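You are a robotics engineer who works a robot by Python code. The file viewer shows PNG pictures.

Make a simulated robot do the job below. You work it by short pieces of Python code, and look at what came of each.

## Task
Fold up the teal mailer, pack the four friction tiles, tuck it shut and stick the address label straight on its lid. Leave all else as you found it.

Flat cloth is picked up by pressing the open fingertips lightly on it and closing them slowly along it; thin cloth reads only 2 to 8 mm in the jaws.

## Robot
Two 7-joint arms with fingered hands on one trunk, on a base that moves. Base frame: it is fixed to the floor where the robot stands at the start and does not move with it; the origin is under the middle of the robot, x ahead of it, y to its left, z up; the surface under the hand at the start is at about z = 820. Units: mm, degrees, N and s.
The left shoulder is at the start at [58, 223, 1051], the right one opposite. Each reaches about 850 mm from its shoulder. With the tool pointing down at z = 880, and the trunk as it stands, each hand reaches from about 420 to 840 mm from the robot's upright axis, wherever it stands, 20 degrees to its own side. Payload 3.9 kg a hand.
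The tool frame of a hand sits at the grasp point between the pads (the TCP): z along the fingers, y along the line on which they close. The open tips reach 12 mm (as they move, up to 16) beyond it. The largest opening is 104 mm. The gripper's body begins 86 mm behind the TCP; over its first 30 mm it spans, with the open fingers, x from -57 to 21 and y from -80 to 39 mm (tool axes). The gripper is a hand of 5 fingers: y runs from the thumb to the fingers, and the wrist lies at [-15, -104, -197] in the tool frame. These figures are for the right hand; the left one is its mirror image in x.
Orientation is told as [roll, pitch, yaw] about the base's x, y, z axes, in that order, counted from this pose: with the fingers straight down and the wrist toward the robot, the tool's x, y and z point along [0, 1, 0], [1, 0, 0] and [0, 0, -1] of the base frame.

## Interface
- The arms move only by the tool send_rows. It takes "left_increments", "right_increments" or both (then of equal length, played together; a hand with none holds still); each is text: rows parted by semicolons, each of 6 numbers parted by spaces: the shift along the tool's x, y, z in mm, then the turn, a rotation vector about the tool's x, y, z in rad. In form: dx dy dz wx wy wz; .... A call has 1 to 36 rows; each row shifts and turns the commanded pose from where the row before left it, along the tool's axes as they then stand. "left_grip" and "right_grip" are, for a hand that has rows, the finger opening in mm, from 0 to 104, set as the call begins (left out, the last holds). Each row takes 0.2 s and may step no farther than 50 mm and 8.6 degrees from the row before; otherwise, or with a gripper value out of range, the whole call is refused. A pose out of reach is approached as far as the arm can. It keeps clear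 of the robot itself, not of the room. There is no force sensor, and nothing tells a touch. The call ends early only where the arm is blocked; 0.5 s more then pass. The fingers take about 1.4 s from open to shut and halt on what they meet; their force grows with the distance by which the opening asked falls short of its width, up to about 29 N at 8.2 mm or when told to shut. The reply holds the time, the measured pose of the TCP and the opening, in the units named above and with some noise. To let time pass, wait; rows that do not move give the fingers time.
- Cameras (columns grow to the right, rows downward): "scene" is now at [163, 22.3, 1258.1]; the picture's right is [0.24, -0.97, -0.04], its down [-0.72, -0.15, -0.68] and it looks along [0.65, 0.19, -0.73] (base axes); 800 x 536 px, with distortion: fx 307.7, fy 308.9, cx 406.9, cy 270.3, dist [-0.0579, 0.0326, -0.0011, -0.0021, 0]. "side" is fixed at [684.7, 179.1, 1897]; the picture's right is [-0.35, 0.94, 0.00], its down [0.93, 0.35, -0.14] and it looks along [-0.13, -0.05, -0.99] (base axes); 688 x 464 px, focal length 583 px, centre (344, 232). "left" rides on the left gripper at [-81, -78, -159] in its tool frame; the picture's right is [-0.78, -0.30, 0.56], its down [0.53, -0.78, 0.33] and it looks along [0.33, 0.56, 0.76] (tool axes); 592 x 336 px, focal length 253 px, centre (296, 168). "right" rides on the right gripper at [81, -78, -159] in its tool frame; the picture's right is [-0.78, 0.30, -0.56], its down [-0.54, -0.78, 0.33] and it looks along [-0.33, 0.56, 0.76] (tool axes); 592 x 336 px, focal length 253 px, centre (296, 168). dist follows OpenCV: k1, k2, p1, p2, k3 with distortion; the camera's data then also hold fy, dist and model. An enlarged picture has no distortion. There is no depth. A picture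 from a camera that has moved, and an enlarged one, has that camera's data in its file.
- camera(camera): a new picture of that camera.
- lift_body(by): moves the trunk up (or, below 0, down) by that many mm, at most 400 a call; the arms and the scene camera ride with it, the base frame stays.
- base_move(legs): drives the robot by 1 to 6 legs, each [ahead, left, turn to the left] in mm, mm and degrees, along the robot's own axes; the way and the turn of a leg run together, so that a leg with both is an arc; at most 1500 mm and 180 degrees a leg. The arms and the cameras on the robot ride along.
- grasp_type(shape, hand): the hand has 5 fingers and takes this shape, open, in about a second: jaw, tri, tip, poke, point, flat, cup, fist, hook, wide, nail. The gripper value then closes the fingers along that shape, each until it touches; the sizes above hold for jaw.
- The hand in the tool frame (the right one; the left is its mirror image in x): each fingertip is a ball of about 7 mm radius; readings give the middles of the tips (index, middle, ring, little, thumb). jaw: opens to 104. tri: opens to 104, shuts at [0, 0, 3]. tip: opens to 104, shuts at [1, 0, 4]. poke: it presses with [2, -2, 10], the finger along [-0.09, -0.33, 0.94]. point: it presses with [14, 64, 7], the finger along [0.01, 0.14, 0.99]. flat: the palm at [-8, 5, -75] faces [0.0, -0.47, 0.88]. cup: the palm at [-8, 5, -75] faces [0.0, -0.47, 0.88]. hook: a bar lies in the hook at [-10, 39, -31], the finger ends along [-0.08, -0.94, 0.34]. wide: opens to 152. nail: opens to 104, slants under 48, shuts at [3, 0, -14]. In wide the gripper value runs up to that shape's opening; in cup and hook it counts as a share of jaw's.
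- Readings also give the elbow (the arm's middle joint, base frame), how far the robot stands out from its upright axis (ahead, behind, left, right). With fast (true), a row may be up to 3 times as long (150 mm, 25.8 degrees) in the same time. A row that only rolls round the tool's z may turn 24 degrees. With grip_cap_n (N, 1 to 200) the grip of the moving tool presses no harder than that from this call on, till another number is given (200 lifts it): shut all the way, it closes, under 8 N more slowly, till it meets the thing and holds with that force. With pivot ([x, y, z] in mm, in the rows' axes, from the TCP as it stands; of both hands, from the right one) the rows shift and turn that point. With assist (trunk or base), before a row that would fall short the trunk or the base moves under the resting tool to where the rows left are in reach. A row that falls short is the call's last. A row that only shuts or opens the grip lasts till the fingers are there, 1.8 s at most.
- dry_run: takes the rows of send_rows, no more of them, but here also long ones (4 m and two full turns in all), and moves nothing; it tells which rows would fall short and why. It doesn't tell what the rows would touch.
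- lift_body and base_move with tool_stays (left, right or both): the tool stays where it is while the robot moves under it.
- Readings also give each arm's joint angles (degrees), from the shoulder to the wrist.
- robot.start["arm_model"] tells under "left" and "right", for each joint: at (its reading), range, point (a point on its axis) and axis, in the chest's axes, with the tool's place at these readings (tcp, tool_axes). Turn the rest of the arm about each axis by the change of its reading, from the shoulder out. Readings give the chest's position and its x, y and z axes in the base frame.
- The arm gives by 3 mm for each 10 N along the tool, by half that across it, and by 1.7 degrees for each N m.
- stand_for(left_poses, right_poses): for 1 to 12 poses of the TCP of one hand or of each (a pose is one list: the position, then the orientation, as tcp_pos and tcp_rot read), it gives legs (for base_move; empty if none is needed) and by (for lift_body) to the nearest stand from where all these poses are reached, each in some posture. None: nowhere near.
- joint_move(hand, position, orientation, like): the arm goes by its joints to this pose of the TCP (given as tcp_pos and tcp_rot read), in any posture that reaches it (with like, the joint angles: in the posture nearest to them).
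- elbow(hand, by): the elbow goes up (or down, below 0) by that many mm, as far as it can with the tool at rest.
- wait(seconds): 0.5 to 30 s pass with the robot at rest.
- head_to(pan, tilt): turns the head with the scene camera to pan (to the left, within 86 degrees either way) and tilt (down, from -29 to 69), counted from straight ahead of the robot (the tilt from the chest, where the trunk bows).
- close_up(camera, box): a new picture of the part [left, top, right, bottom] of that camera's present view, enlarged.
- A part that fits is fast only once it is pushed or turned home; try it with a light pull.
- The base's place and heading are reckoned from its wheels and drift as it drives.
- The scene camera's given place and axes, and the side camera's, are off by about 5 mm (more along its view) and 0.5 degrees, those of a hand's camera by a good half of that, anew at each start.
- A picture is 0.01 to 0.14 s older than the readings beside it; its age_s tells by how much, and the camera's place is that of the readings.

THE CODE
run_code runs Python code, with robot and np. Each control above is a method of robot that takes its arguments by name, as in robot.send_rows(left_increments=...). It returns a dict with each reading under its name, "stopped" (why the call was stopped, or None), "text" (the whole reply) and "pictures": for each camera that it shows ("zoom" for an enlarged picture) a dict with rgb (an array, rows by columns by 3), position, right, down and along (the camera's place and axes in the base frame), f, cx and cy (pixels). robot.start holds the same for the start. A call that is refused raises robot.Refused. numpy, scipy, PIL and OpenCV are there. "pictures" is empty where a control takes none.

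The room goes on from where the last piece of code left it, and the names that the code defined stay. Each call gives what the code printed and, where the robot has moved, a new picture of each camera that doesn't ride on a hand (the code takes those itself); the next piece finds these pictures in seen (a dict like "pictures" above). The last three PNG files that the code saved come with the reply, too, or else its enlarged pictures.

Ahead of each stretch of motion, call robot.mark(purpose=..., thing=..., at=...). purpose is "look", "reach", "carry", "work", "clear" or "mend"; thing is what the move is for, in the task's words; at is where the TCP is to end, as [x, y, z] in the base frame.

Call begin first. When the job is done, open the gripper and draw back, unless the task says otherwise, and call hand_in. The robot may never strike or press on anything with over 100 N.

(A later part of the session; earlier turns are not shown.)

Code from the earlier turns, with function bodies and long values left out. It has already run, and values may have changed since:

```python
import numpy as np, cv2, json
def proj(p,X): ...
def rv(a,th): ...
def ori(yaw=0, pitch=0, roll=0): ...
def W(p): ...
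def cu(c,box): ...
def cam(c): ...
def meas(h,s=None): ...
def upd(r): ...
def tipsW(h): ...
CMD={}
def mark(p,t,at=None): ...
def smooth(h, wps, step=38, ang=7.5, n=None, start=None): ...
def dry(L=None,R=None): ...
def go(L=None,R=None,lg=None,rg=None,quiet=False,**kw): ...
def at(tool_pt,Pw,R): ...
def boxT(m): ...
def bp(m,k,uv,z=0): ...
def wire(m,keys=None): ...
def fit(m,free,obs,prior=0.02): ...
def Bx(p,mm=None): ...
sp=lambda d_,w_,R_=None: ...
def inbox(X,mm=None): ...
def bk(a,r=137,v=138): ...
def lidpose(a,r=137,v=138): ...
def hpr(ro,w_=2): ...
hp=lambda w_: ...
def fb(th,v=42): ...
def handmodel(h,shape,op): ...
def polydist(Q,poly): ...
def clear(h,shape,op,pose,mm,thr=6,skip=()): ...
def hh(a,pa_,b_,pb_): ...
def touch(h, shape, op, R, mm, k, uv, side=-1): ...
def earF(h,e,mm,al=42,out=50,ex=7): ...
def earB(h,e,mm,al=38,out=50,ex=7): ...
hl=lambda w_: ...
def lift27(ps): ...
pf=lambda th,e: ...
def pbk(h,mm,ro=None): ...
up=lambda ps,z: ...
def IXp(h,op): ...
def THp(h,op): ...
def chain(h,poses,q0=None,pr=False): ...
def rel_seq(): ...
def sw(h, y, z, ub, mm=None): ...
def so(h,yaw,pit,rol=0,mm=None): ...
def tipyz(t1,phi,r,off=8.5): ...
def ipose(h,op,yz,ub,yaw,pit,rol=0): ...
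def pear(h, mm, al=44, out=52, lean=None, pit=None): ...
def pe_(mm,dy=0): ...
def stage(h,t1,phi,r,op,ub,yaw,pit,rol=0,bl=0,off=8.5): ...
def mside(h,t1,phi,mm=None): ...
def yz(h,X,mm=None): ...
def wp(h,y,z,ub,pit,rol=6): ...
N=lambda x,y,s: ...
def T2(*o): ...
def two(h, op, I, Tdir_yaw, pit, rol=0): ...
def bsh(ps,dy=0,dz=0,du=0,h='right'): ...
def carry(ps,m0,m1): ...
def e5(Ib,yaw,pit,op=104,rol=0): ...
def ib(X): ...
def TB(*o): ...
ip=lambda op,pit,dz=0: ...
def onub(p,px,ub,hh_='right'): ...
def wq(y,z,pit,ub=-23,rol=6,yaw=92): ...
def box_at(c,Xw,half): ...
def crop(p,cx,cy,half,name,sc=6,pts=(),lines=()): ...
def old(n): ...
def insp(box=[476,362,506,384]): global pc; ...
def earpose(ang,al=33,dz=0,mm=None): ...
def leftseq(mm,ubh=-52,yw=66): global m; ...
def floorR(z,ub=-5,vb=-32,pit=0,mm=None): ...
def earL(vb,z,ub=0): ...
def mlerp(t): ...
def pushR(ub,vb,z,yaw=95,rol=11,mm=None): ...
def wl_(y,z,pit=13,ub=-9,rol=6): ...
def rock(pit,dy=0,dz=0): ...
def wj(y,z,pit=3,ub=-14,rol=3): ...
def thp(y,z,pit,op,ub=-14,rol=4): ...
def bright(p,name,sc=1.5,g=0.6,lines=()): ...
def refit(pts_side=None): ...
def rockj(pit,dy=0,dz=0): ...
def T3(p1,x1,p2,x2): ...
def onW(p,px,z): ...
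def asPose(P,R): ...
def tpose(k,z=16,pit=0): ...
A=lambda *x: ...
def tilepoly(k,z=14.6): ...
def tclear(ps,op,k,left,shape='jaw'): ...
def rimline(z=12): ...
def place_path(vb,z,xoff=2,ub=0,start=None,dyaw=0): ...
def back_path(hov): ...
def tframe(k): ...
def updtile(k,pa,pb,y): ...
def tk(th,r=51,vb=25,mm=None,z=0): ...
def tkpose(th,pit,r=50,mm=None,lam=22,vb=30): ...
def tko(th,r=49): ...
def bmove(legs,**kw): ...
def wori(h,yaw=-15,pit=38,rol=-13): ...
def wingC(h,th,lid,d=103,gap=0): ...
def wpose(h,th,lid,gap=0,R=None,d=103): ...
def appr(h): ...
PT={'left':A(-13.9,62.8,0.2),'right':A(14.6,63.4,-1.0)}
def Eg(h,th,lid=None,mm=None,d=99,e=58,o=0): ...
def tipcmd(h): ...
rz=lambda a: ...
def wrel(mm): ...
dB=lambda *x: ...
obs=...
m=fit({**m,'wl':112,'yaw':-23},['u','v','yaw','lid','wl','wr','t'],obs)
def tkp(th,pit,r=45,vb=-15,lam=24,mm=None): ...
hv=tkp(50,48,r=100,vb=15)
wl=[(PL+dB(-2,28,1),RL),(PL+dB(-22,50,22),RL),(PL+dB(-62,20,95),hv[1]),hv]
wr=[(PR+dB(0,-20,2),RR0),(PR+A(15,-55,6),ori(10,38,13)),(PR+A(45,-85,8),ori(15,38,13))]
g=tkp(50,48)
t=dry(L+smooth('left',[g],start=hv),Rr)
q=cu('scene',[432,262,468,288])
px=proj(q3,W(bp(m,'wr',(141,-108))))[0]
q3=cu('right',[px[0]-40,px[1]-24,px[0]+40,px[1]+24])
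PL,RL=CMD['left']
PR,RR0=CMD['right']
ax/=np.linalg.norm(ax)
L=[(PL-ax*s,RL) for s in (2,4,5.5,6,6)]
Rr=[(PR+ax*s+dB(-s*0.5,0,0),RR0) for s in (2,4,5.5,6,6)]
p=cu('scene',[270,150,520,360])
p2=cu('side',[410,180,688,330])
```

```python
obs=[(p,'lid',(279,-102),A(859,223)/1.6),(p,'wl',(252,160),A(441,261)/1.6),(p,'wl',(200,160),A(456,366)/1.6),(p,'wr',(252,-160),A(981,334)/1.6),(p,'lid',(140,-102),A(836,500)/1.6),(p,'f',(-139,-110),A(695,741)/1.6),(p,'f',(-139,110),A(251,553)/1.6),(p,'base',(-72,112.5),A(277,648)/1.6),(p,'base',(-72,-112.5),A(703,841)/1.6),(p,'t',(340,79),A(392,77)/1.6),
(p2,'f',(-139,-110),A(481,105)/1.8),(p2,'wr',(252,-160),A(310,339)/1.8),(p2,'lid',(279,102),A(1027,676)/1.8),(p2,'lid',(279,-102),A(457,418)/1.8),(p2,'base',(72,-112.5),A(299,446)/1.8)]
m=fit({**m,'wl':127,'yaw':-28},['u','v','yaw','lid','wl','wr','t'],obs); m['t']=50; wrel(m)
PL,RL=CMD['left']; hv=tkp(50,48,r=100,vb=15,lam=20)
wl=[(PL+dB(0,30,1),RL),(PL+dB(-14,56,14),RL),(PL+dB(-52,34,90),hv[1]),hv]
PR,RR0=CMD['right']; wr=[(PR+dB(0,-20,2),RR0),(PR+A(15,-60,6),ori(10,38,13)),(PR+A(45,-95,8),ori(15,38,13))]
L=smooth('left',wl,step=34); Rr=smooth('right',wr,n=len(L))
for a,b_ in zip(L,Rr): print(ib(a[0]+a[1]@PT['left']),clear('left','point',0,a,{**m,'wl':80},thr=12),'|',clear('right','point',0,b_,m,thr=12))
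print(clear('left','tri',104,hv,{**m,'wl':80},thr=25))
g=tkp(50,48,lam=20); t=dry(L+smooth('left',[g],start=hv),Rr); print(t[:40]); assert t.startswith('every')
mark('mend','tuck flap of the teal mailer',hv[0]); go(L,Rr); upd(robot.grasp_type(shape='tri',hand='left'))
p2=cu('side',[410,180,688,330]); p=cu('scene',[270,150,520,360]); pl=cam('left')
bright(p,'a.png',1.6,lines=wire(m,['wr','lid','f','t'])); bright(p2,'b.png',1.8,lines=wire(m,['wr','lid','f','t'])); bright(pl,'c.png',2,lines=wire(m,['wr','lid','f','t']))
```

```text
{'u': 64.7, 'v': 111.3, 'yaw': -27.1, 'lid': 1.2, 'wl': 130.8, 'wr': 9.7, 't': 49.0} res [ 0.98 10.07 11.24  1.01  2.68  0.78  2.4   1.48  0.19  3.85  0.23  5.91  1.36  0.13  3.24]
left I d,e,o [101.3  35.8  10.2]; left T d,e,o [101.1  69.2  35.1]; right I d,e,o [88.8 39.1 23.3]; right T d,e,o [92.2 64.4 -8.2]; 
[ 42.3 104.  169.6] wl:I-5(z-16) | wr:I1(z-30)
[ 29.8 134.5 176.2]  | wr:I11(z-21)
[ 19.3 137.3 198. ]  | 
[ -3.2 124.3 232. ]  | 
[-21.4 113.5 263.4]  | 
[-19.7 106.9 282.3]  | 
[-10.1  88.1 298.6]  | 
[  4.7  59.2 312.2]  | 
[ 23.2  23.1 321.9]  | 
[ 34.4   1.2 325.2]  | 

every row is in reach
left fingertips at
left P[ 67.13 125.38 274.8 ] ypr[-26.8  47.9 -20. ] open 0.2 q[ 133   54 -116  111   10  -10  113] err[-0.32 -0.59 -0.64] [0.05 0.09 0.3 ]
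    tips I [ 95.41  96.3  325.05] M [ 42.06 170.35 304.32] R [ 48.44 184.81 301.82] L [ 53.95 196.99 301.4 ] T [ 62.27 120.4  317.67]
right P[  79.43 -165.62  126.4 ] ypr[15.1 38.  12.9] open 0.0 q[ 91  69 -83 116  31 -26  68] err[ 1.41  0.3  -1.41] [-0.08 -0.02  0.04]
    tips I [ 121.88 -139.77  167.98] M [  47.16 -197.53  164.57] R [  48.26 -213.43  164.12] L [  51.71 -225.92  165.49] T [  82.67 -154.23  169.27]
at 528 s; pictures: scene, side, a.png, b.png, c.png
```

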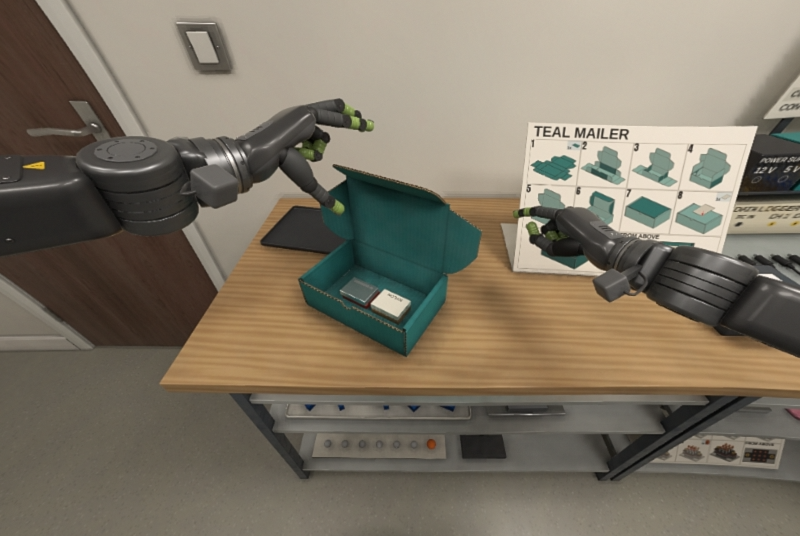

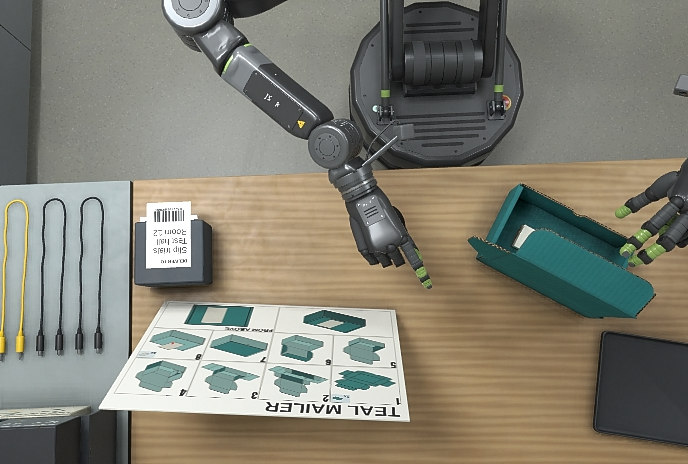

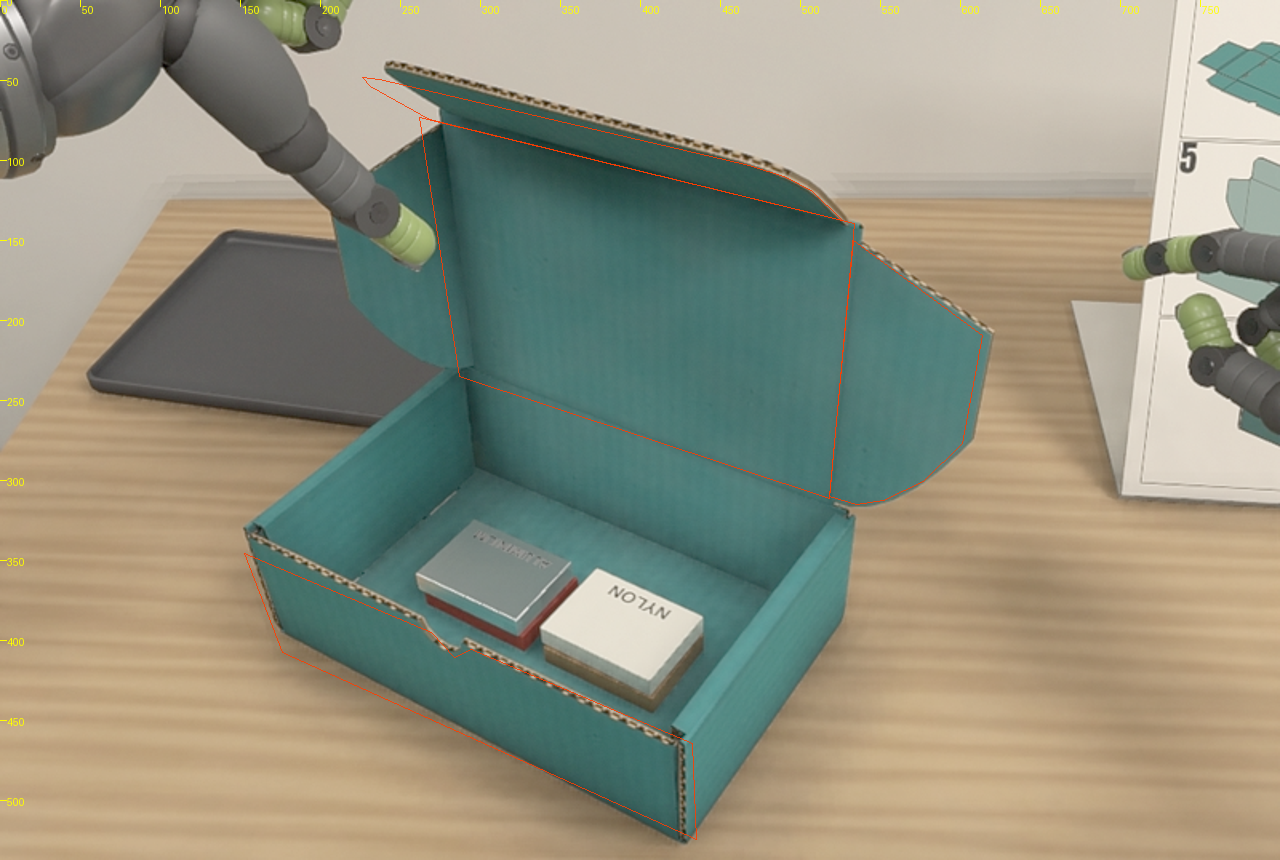

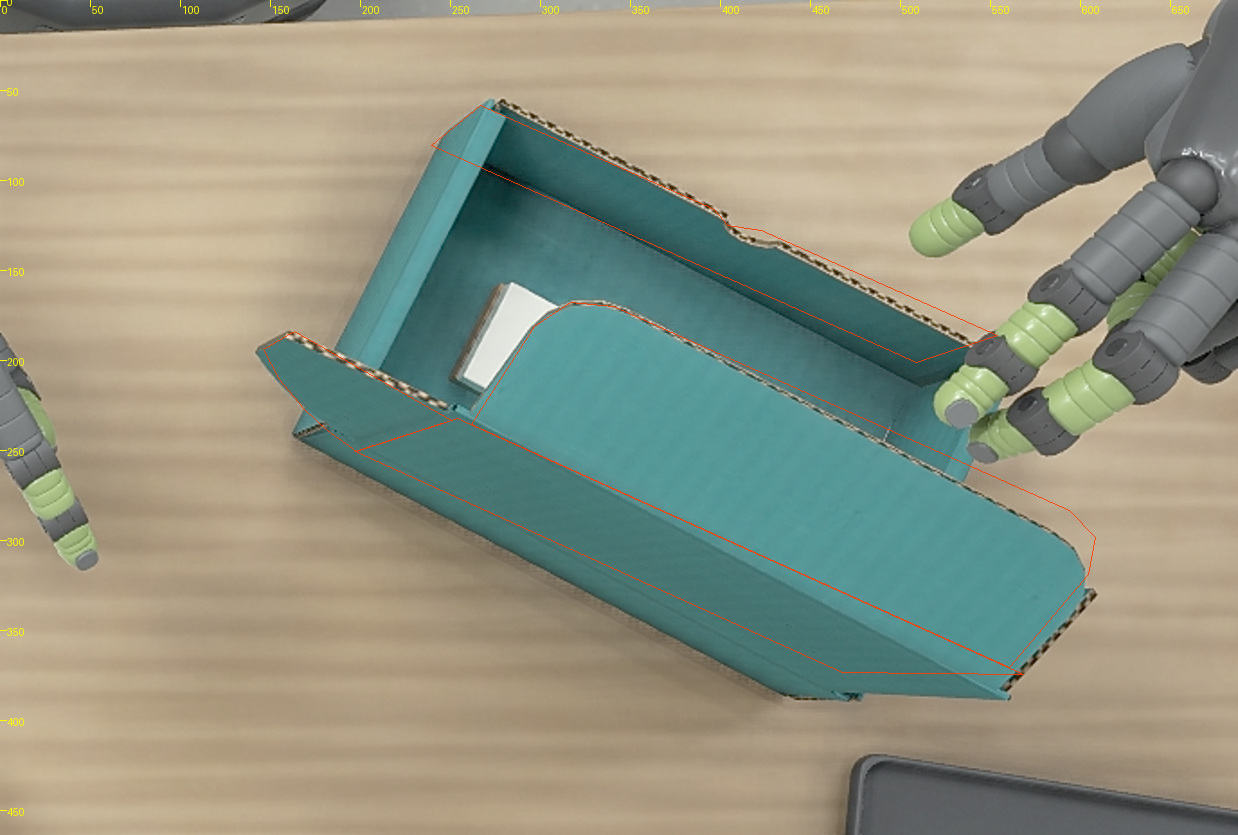

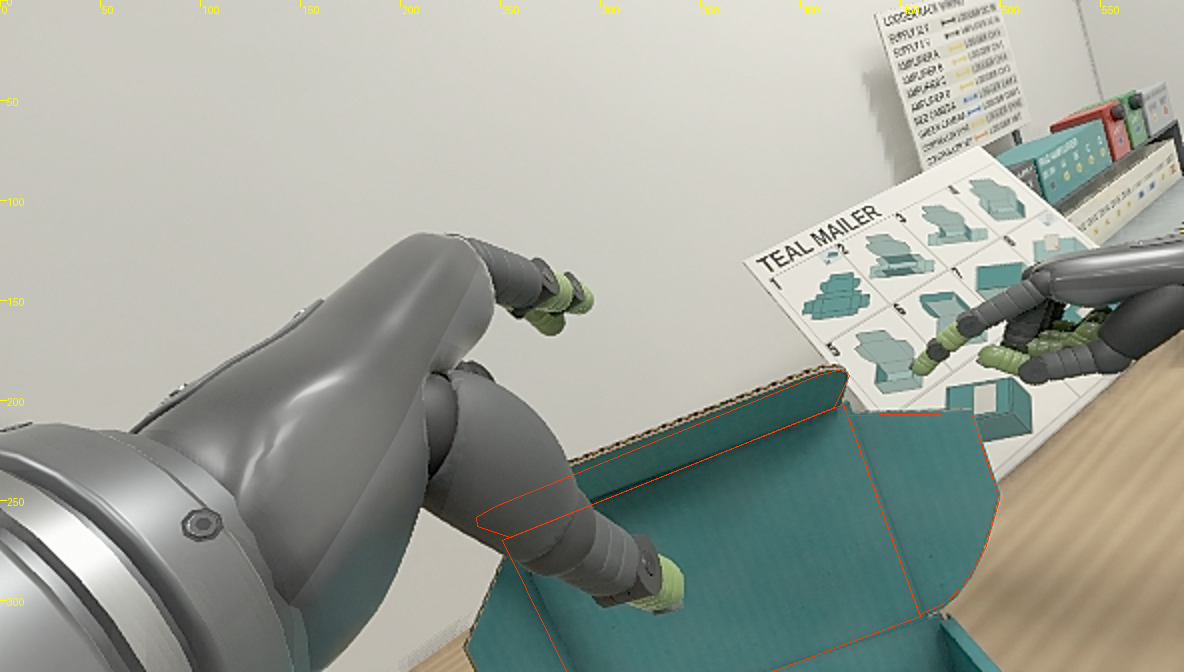

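```python
obs=[(p,'lid',(279,-102),A(862,225)/1.6),(p,'lid',(279,102),A(440,110)/1.6),(p,'wl',(200,160),A(349,299)/1.6),(p,'wr',(252,-160),A(993,332)/1.6),(p,'wr',(200,-160),A(974,439)/1.6),(p,'lid',(140,-102),A(838,505)/1.6),(p,'f',(-139,-110),A(677,742)/1.6),(p,'f',(-139,110),A(254,535)/1.6),(p,'base',(-72,112.5),A(279,630)/1.6),(p,'base',(-72,-112.5),A(686,842)/1.6),(p,'t',(340,79),A(406,68)/1.6),
(p2,'f',(-139,-110),A(498,102)/1.8),(p2,'wr',(252,-160),A(289,335)/1.8),(p2,'lid',(279,102),A(1009,698)/1.8),(p2,'lid',(279,-102),A(452,409)/1.8),(p2,'base',(72,-112.5),A(293,435)/1.8),(p2,'wl',(252,160),A(1092,592)/1.8),(p2,'t',(340,-79),A(607,304)/1.8),
(pl,'lid',(279,-102),A(850,403)/2),(pl,'wr',(252,-160),A(972,410)/2),(pl,'wr',(200,-160),A(1000,495)/2),(pl,'wl',(252,160),A(467,650)/2),(pl,'t',(340,-79),A(816,368)/2)]
m=fit({**m,'wl':70,'yaw':-30},['u','v','yaw','lid','wl','wr','t'],obs)
```

```text
{'u': 68.2, 'v': 111.0, 'yaw': -30.5, 'lid': 0.7, 'wl': 65.6, 'wr': 0.8, 't': 48.3} res [1.13 0.08 1.97 0.62 1.3  2.5  1.03 1.68 2.71 0.2  3.65 1.11 2.77 1.98 0.43 2.62 0.5  2.29 0.2  0.91 0.81 0.19 1.24]
at 528 s; pictures: none, as the robot has not moved
```

```python
g=tkp(48.3,48,r=42,vb=-25,lam=20); P0,R0=CMD['left']
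L=smooth('left',[(g[0]-g[1][:,2]*28,g[1]),g],step=30)
print([clear('left','tri',50,ps,m,thr=8) for ps in L],clear('left','tri',3,g,m,thr=8))
m1={**m,'u':73,'v':58,'yaw':1.0}
L2=smooth('left',[carry(g,m,{**m,'u':m['u']+(m1['u']-m['u'])*s,'v':m['v']+(m1['v']-m['v'])*s,'yaw':m['yaw']+(m1['yaw']-m['yaw'])*s}) for s in (0.33,0.67,1)],n=9,start=g)
t=dry(L+L2); print(t[:40]); assert t.startswith('every')
mark('reach','tuck flap of the teal mailer',g[0]); go(L,lg=34,grip_cap_n=200,quiet=True)
go([g],lg=0)
T=boxT(m)['t']; print((tipsW('left')[[0,1,4]]-T[:3,3])@T[:3,:3]-[279,0,0])
pl=cam('left'); bright(pl,'c.png',2,lines=wire(m,['wr','lid','f','t']))
```

```text
['', '', '', 't:R3(z-38)'] t:T0
every row is in reach
left fingertips at
left P[ 92.08  68.36 238.1 ] ypr[-30.   48.3 -20.2] open 0.1 q[ 119   45 -106  105   -1  -11  118] err[ 0.55  0.91 -0.94] [-0.27 -0.19  0.35]
    tips I [ 89.38  57.26 240.87] M [101.57  69.54 236.26] R [ 79.78 125.61 263.05] L [ 84.57 136.93 263.73] T [ 88.07  69.85 230.88]
[[ 44.77 -35.56  -3.54]
 [ 38.51 -18.79  -3.04]
 [ 43.54 -25.37   8.9 ]]
at 533 s; pictures: scene, side, c.png
```

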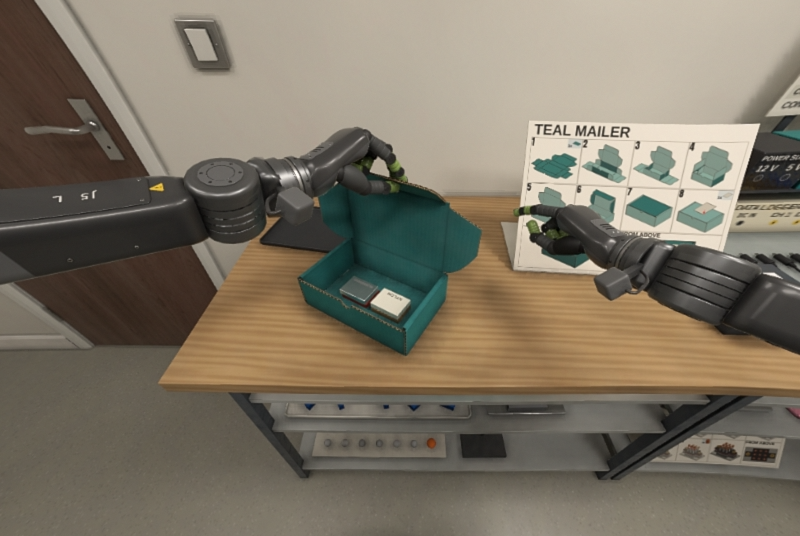

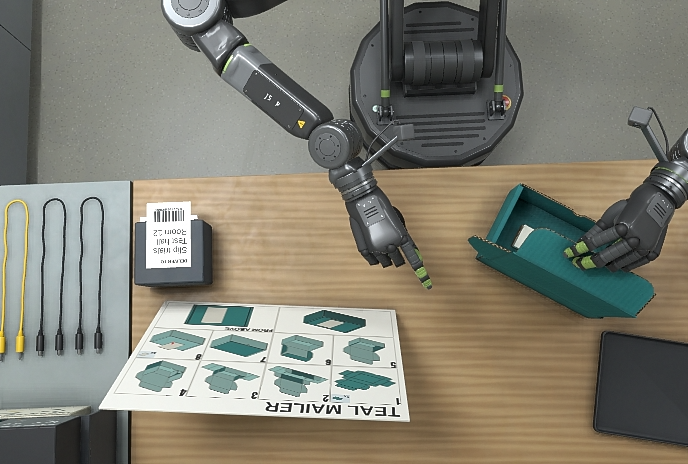

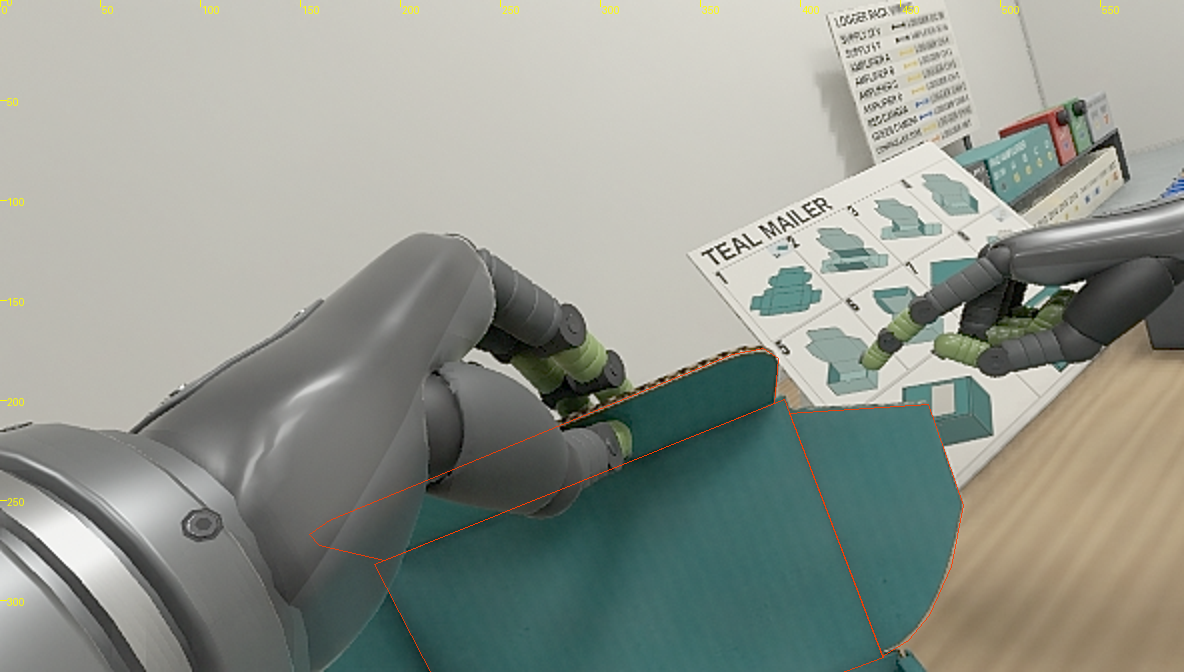

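```python
mark('mend','teal mailer',L2[-1][0]); go(L2)
m=m1
p2=cu('side',[400,170,688,340]); p=cu('scene',[280,140,530,360]); pl=cam('left'); pr_=cam('right')
bright(p,'a.png',1.6,lines=wire(m,['wr','lid','f','t'])); bright(p2,'b.png',1.8,lines=wire(m,['wr','lid','f','t'])); bright(pr_,'c.png',2,lines=wire(m,['wr','lid','f','t']))
```

```text
left P[115.61  32.98 238.9 ] ypr[  0.9  48.  -19.8] open 0.1 q[ 124   26 -109  108   14  -61  117] err[-0.04 -0.08 -0.14] [0.13 0.   0.05]
    tips I [118.38  24.72 241.37] M [124.33  39.02 238.36] R [ 71.58  78.01 271.18] L [ 71.2   90.64 269.59] T [111.78  32.14 231.87]
at 535 s; pictures: scene, side, a.png, b.png, c.png
```

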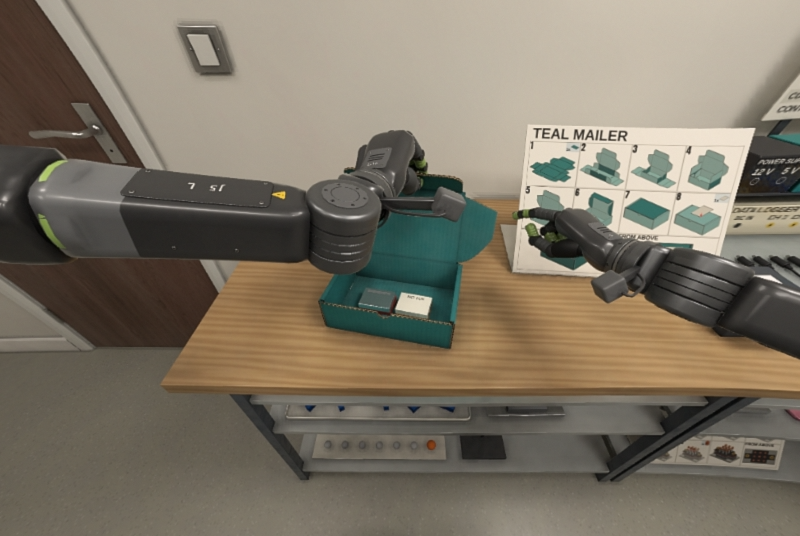

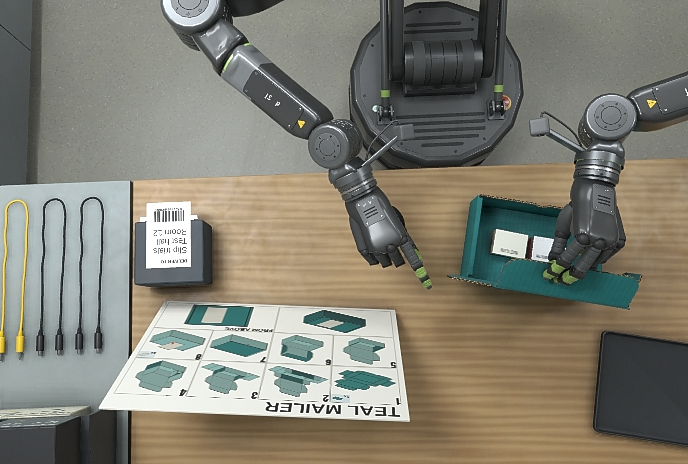

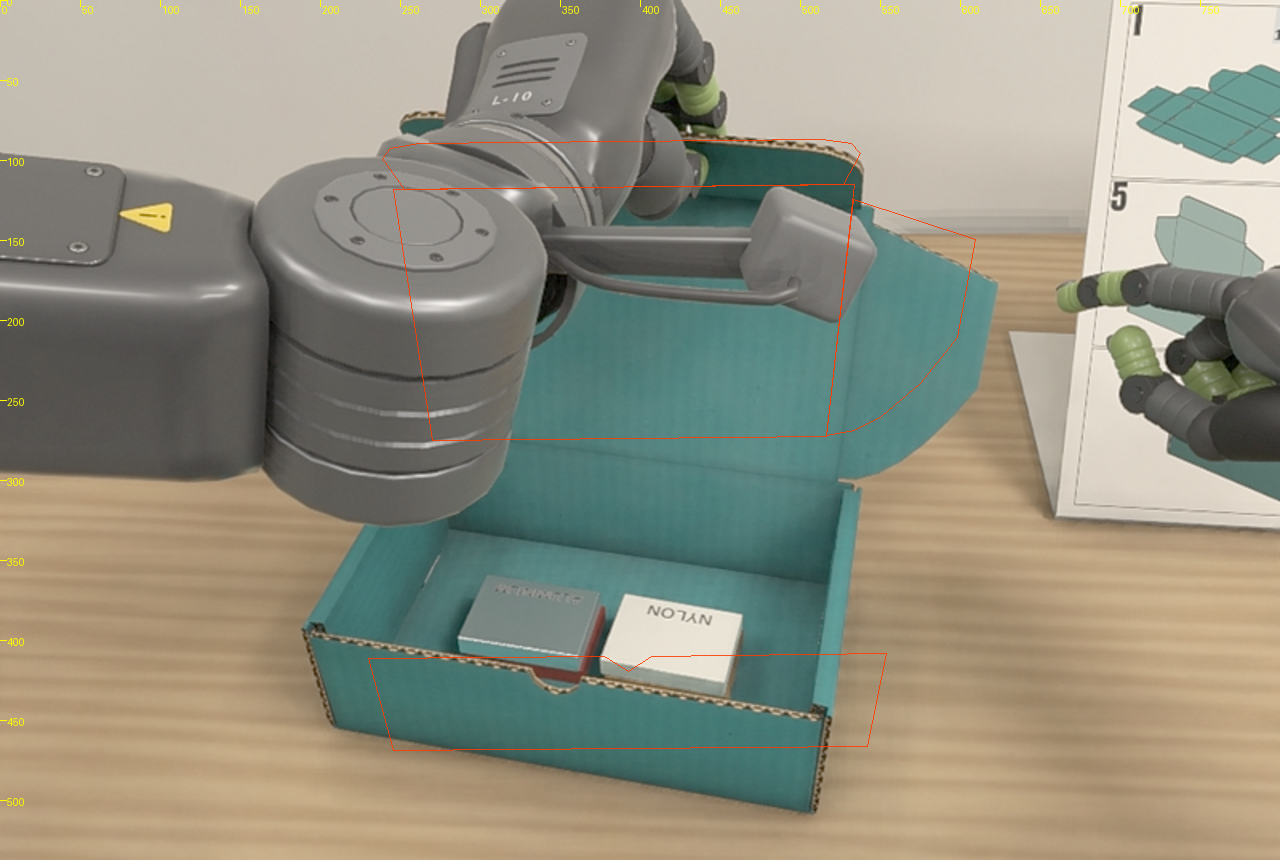

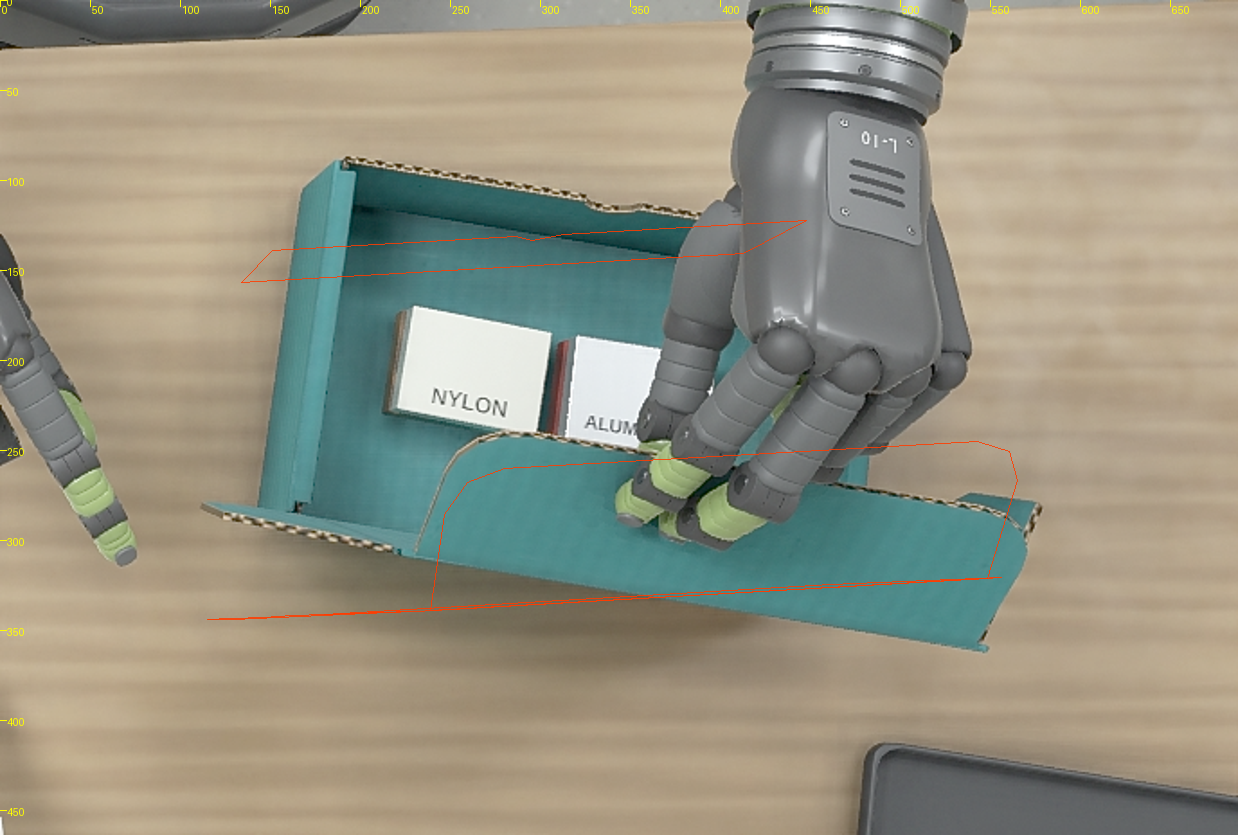

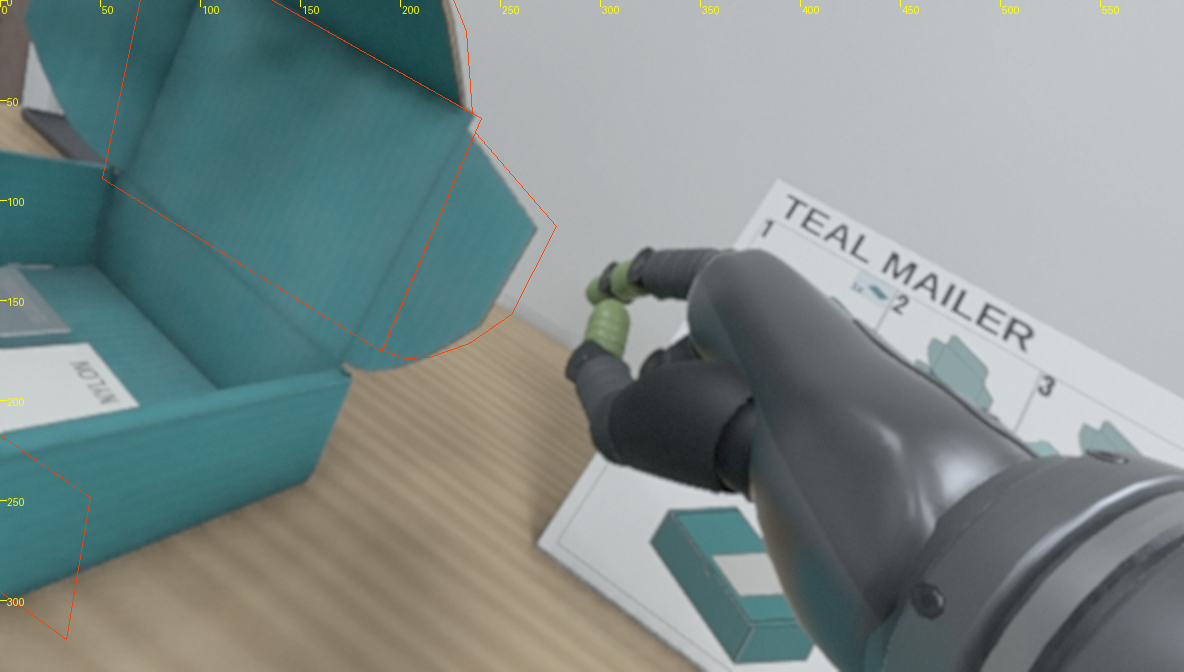

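```python
obs=[(p,'lid',(279,-102),A(874,208)/1.6),(p,'wr',(252,-160),A(997,283)/1.6),(p,'wr',(200,-160),A(978,390)/1.6),(p,'lid',(140,-102),A(838,480)/1.6),(p,'f',(-139,-110),A(821,715)/1.6),(p,'f',(-139,110),A(314,633)/1.6),(p,'base',(-72,112.5),A(332,726)/1.6),(p,'base',(-72,-112.5),A(816,812)/1.6),(p,'t',(340,-79),A(826,151)/1.6),
(p2,'f',(-139,-110),A(345,160)/1.8),(p2,'wr',(252,-160),A(222,516)/1.8),(p2,'lid',(279,102),A(988,650)/1.8),(p2,'lid',(279,-102),A(398,552)/1.8),(p2,'wl',(252,160),A(1039,506)/1.8),(p2,'t',(340,-79),A(515,433)/1.8)]
m=fit({**m,'yaw':-12},['u','v','yaw','lid','wl','wr','t'],obs); m3=fit(m,['u','v','w','yaw','pit','rol','lid','t'],obs)
PL,RL=CMD['left']; print(ib(PL))
L=smooth('left',[(PL+A(0,0,-1),rz(14)@RL)],n=5)
mp=carry((A(m['u'],m['v'],0),np.eye(3)),{'u':PL[0],'v':PL[1],'yaw':0},{'u':PL[0],'v':PL[1],'yaw':13})[0]; mpre={**m,'u':mp[0],'v':mp[1],'yaw':m['yaw']+13}; print(mp)
m_=m; m=mpre; pr0=wpose('right',0,m['lid'],gap=22,d=99); m=m_
Rr=smooth('right',[((CMD['right'][0]+pr0[0])/2+[0,-8,0],pr0[1]),pr0],n=5)
print([clear('right','point',0,b_,mpre,thr=12) for b_ in Rr]); t=dry(L,Rr); print(t[:40]); assert t.startswith('every')
go(L,Rr); m=mpre
p2=cu('side',[400,170,688,340]); p=cu('scene',[280,140,530,360])
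bright(p,'a.png',1.6,lines=wire(m,['wr','lid','f','t'])); bright(p2,'b.png',1.8,lines=wire(m,['wr','lid','f','t']))
```

```text
{'u': 61.0, 'v': 70.9, 'yaw': -11.7, 'lid': -5.9, 'wl': 64.7, 'wr': 1.8, 't': 51.7} res [1.14 0.66 0.32 1.1  1.25 1.06 2.47 1.38 3.9  2.08 0.97 2.15 0.65 0.19 0.45]
{'u': 58.6, 'v': 71.2, 'w': 3.0, 'yaw': -11.6, 'pit': 1.0, 'rol': 0.0, 'lid': -5.5, 't': 52.6} res [0.83 0.96 0.37 1.2  0.32 1.68 1.12 1.01 3.62 0.32 1.06 2.03 0.84 0.43 0.63]
[ 61.2 -26.  239. ]
[53.89 57.64  0.  ]
['', '', '', '', '']
every row is in reach
left fingertips at
left P[116.24  29.57 238.7 ] ypr[ 15.1  48.3 -20.1] open 0.1 q[ 124   18 -108  106   20  -80  119] err[ 0.58 -3.49  0.66] [ 0.01 -0.31  0.03]
    tips I [120.54  21.77 240.56] M [124.07  38.59 238.31] R [ 62.44  62.7  270.59] L [ 59.04  74.86 268.96] T [113.23  29.56 231.65]
right P[ 124.17 -150.26  121.4 ] ypr[16.3 38.  13.1] open 0.0 q[ 94  62 -87 106  34 -22  66] err[ 1.13 -0.56 -0.74] [0.08 0.02 0.06]
    tips I [ 166.05 -123.55  163.02] M [  92.69 -183.01  159.5 ] R [  94.15 -198.88  159.02] L [  97.89 -211.29  160.35] T [ 127.19 -138.91  164.3 ]
at 537 s; pictures: scene, side, a.png, b.png
```

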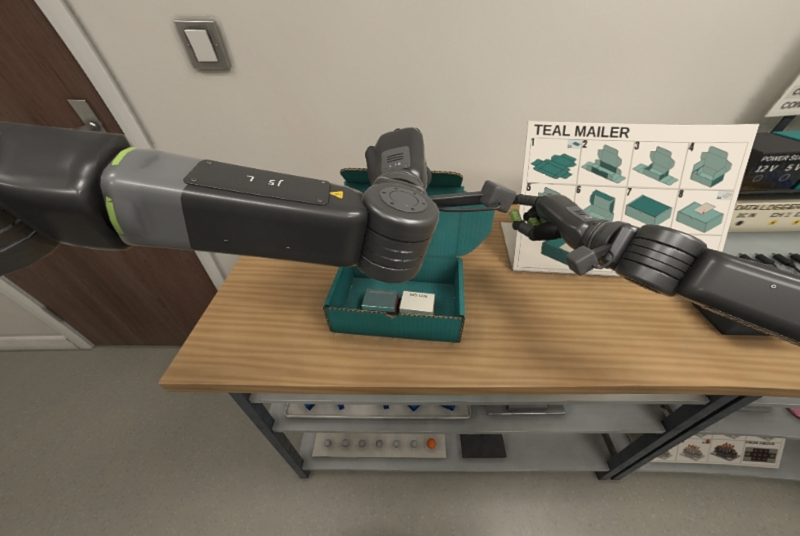

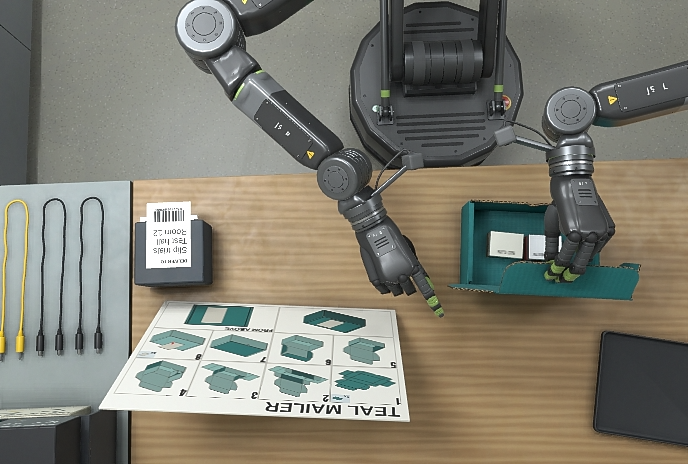

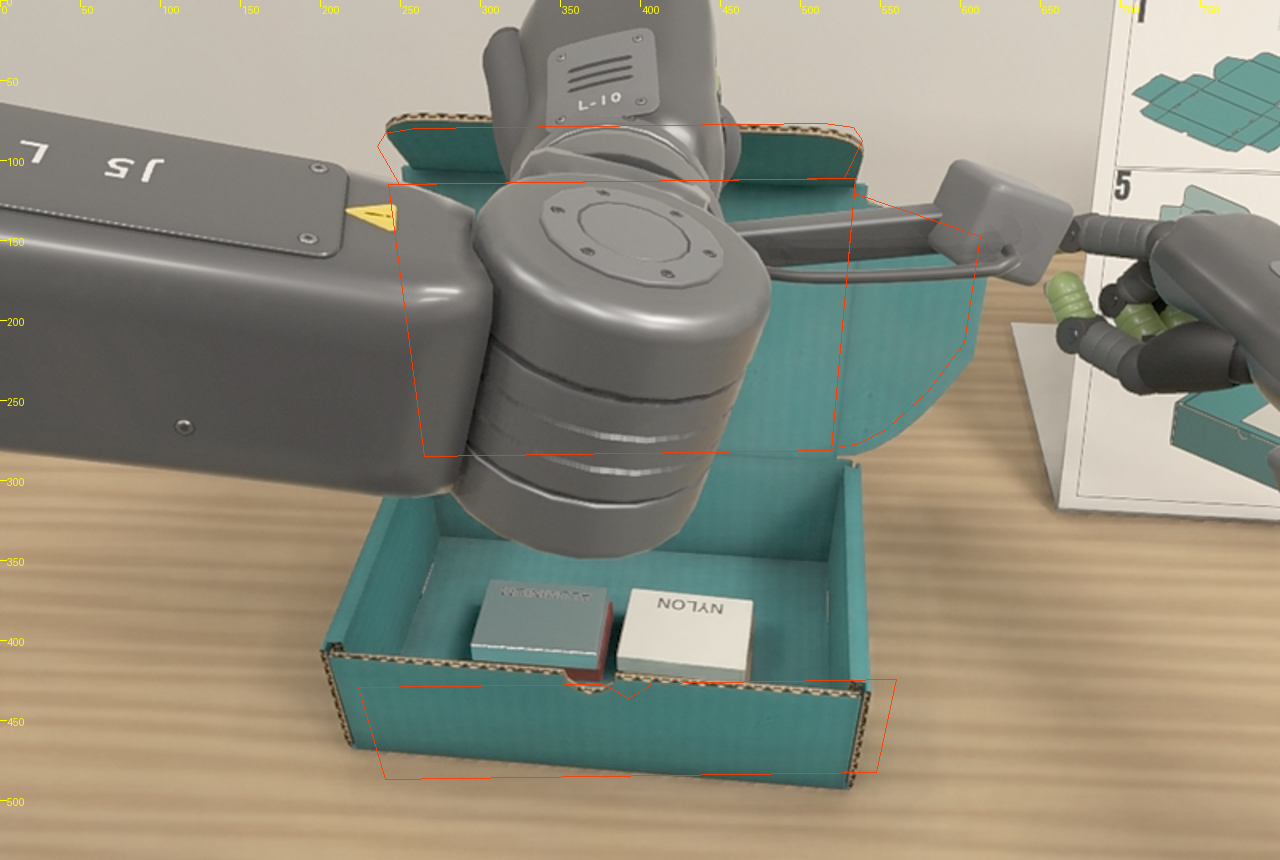

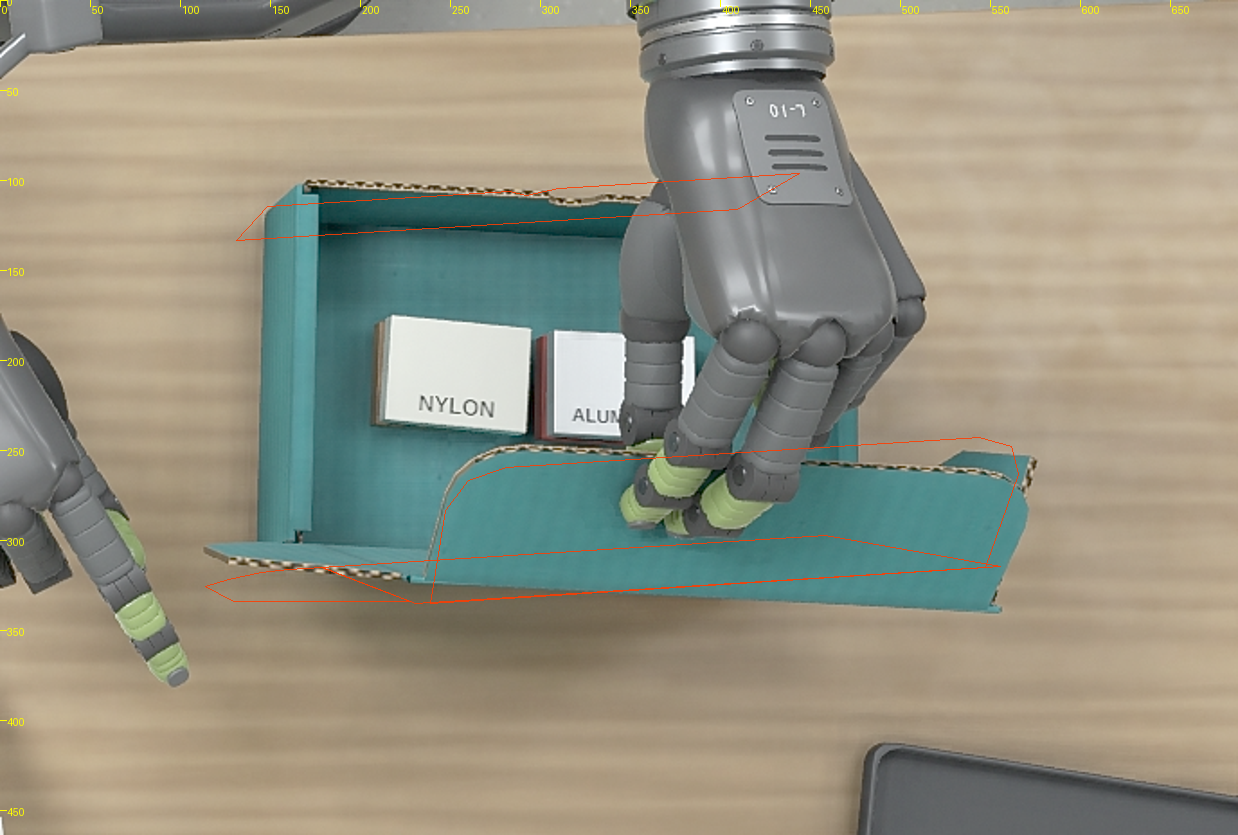

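```python
obs=[(p,'lid',(279,-102),A(868,185)/1.6),(p,'lid',(279,102),A(402,168)/1.6),(p,'wr',(200,-160),A(973,358)/1.6),(p,'lid',(140,-102),A(836,457)/1.6),(p,'f',(-139,-110),A(860,692)/1.6),(p,'f',(-139,110),A(332,654)/1.6),(p,'base',(-72,112.5),A(351,747)/1.6),(p,'base',(-72,-112.5),A(851,787)/1.6),(p,'t',(340,-79),A(828,130)/1.6),
(p2,'f',(-139,-110),A(305,184)/1.8),(p2,'wr',(252,-160),A(228,560)/1.8),(p2,'wr',(200,-160),A(204,550)/1.8),(p2,'lid',(279,102),A(1001,610)/1.8),(p2,'lid',(279,-102),A(408,579)/1.8),(p2,'wl',(252,160),A(1034,459)/1.8),(p2,'t',(340,-79),A(520,447)/1.8)]
m=fit({**m,'yaw':-5.5},['u','v','yaw','lid','wl','wr','t'],obs); m3=fit(m,['u','v','w','yaw','pit','rol','lid','t'],obs)
print(ib(meas('left')[0]),ib(Eg('right',0)),ib(tipsW('right')[0]))
off=meas('right')[0]-CMD['right'][0]
def rw(th,gap,bias,d=97):
    ps=wpose('right',th,m['lid'],gap=gap,d=d); return (ps[0]-off+dB(0,bias,0),ps[1])
Rr=smooth('right',[rw(0,9,0),rw(1,1,0)],step=14)+[rw(th,0,b) for th,b in [(4,4),(9,8),(16,10),(25,11),(35,11),(46,10)]]
print([ib(x[0]+x[1]@PT['right']) for x in Rr]); t=dry(None,Rr); print(t[:40]); assert t.startswith('every')
mark('work','right lid wing of the teal mailer',rw(110,0,3)[0]); go(None,Rr)
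p=cu('scene',[280,140,530,360]); p2=cu('side',[400,170,688,340]); pr_=cam('right'); mm={**m,'wr':46}
bright(p,'a.png',1.6,lines=wire(mm,['wr','lid','f','t'])); bright(p2,'b.png',1.8,lines=wire(mm,['wr','lid','f','t']))
```

```text
{'u': 58.9, 'v': 64.9, 'yaw': -5.2, 'lid': -5.2, 'wl': 64.5, 'wr': 1.7, 't': 51.3} res [1.75 0.47 0.58 1.43 0.54 0.58 1.44 1.24 2.97 1.54 0.87 1.34 1.95 0.47 0.1  2.85]
{'u': 57.7, 'v': 64.6, 'w': 2.4, 'yaw': -5.2, 'pit': 0.3, 'rol': -0.1, 'lid': -5.3, 't': 52.5} res [1.56 0.52 0.42 0.84 0.34 0.8  1.26 0.68 3.06 0.41 0.66 1.36 1.57 0.2  0.61 2.5 ]
[ 60.3 -30.  238.7] [  85.6 -160.   167.3] [ 123.8 -178.   163. ]
[array([ 115.2, -177.7,  164.5]), array([ 104.6, -175.2,  164.5]), array([  96.4, -170.2,  164.5]), array([  92.5, -164.4,  165. ]), array([  89. , -159.4,  165.5]), array([  84. , -155. ,  166.1]), array([  77.1, -151.6,  166.9]), array([  68.5, -147.6,  167.9]), array([  59.7, -142.7,  169. ]), array([  51.2, -136.7,  170. ])]
every row is in reach
right fingertips a
right P[ 54.88 -99.11 126.2 ] ypr[ 9.4 38.2 13.1] open 0.0 q[ 87  60 -79 126  17 -48  83] err[ 1.67 -1.41 -1.38] [ 0.11 -0.18 -0.34]
    tips I [ 98.89 -76.58 166.93] M [  19.55 -127.86  164.17] R [  19.11 -143.79  163.67] L [  21.32 -156.56  165.  ] T [ 59.09 -88.23 169.12]
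at 539 s; pictures: scene, side, a.png, b.png
```

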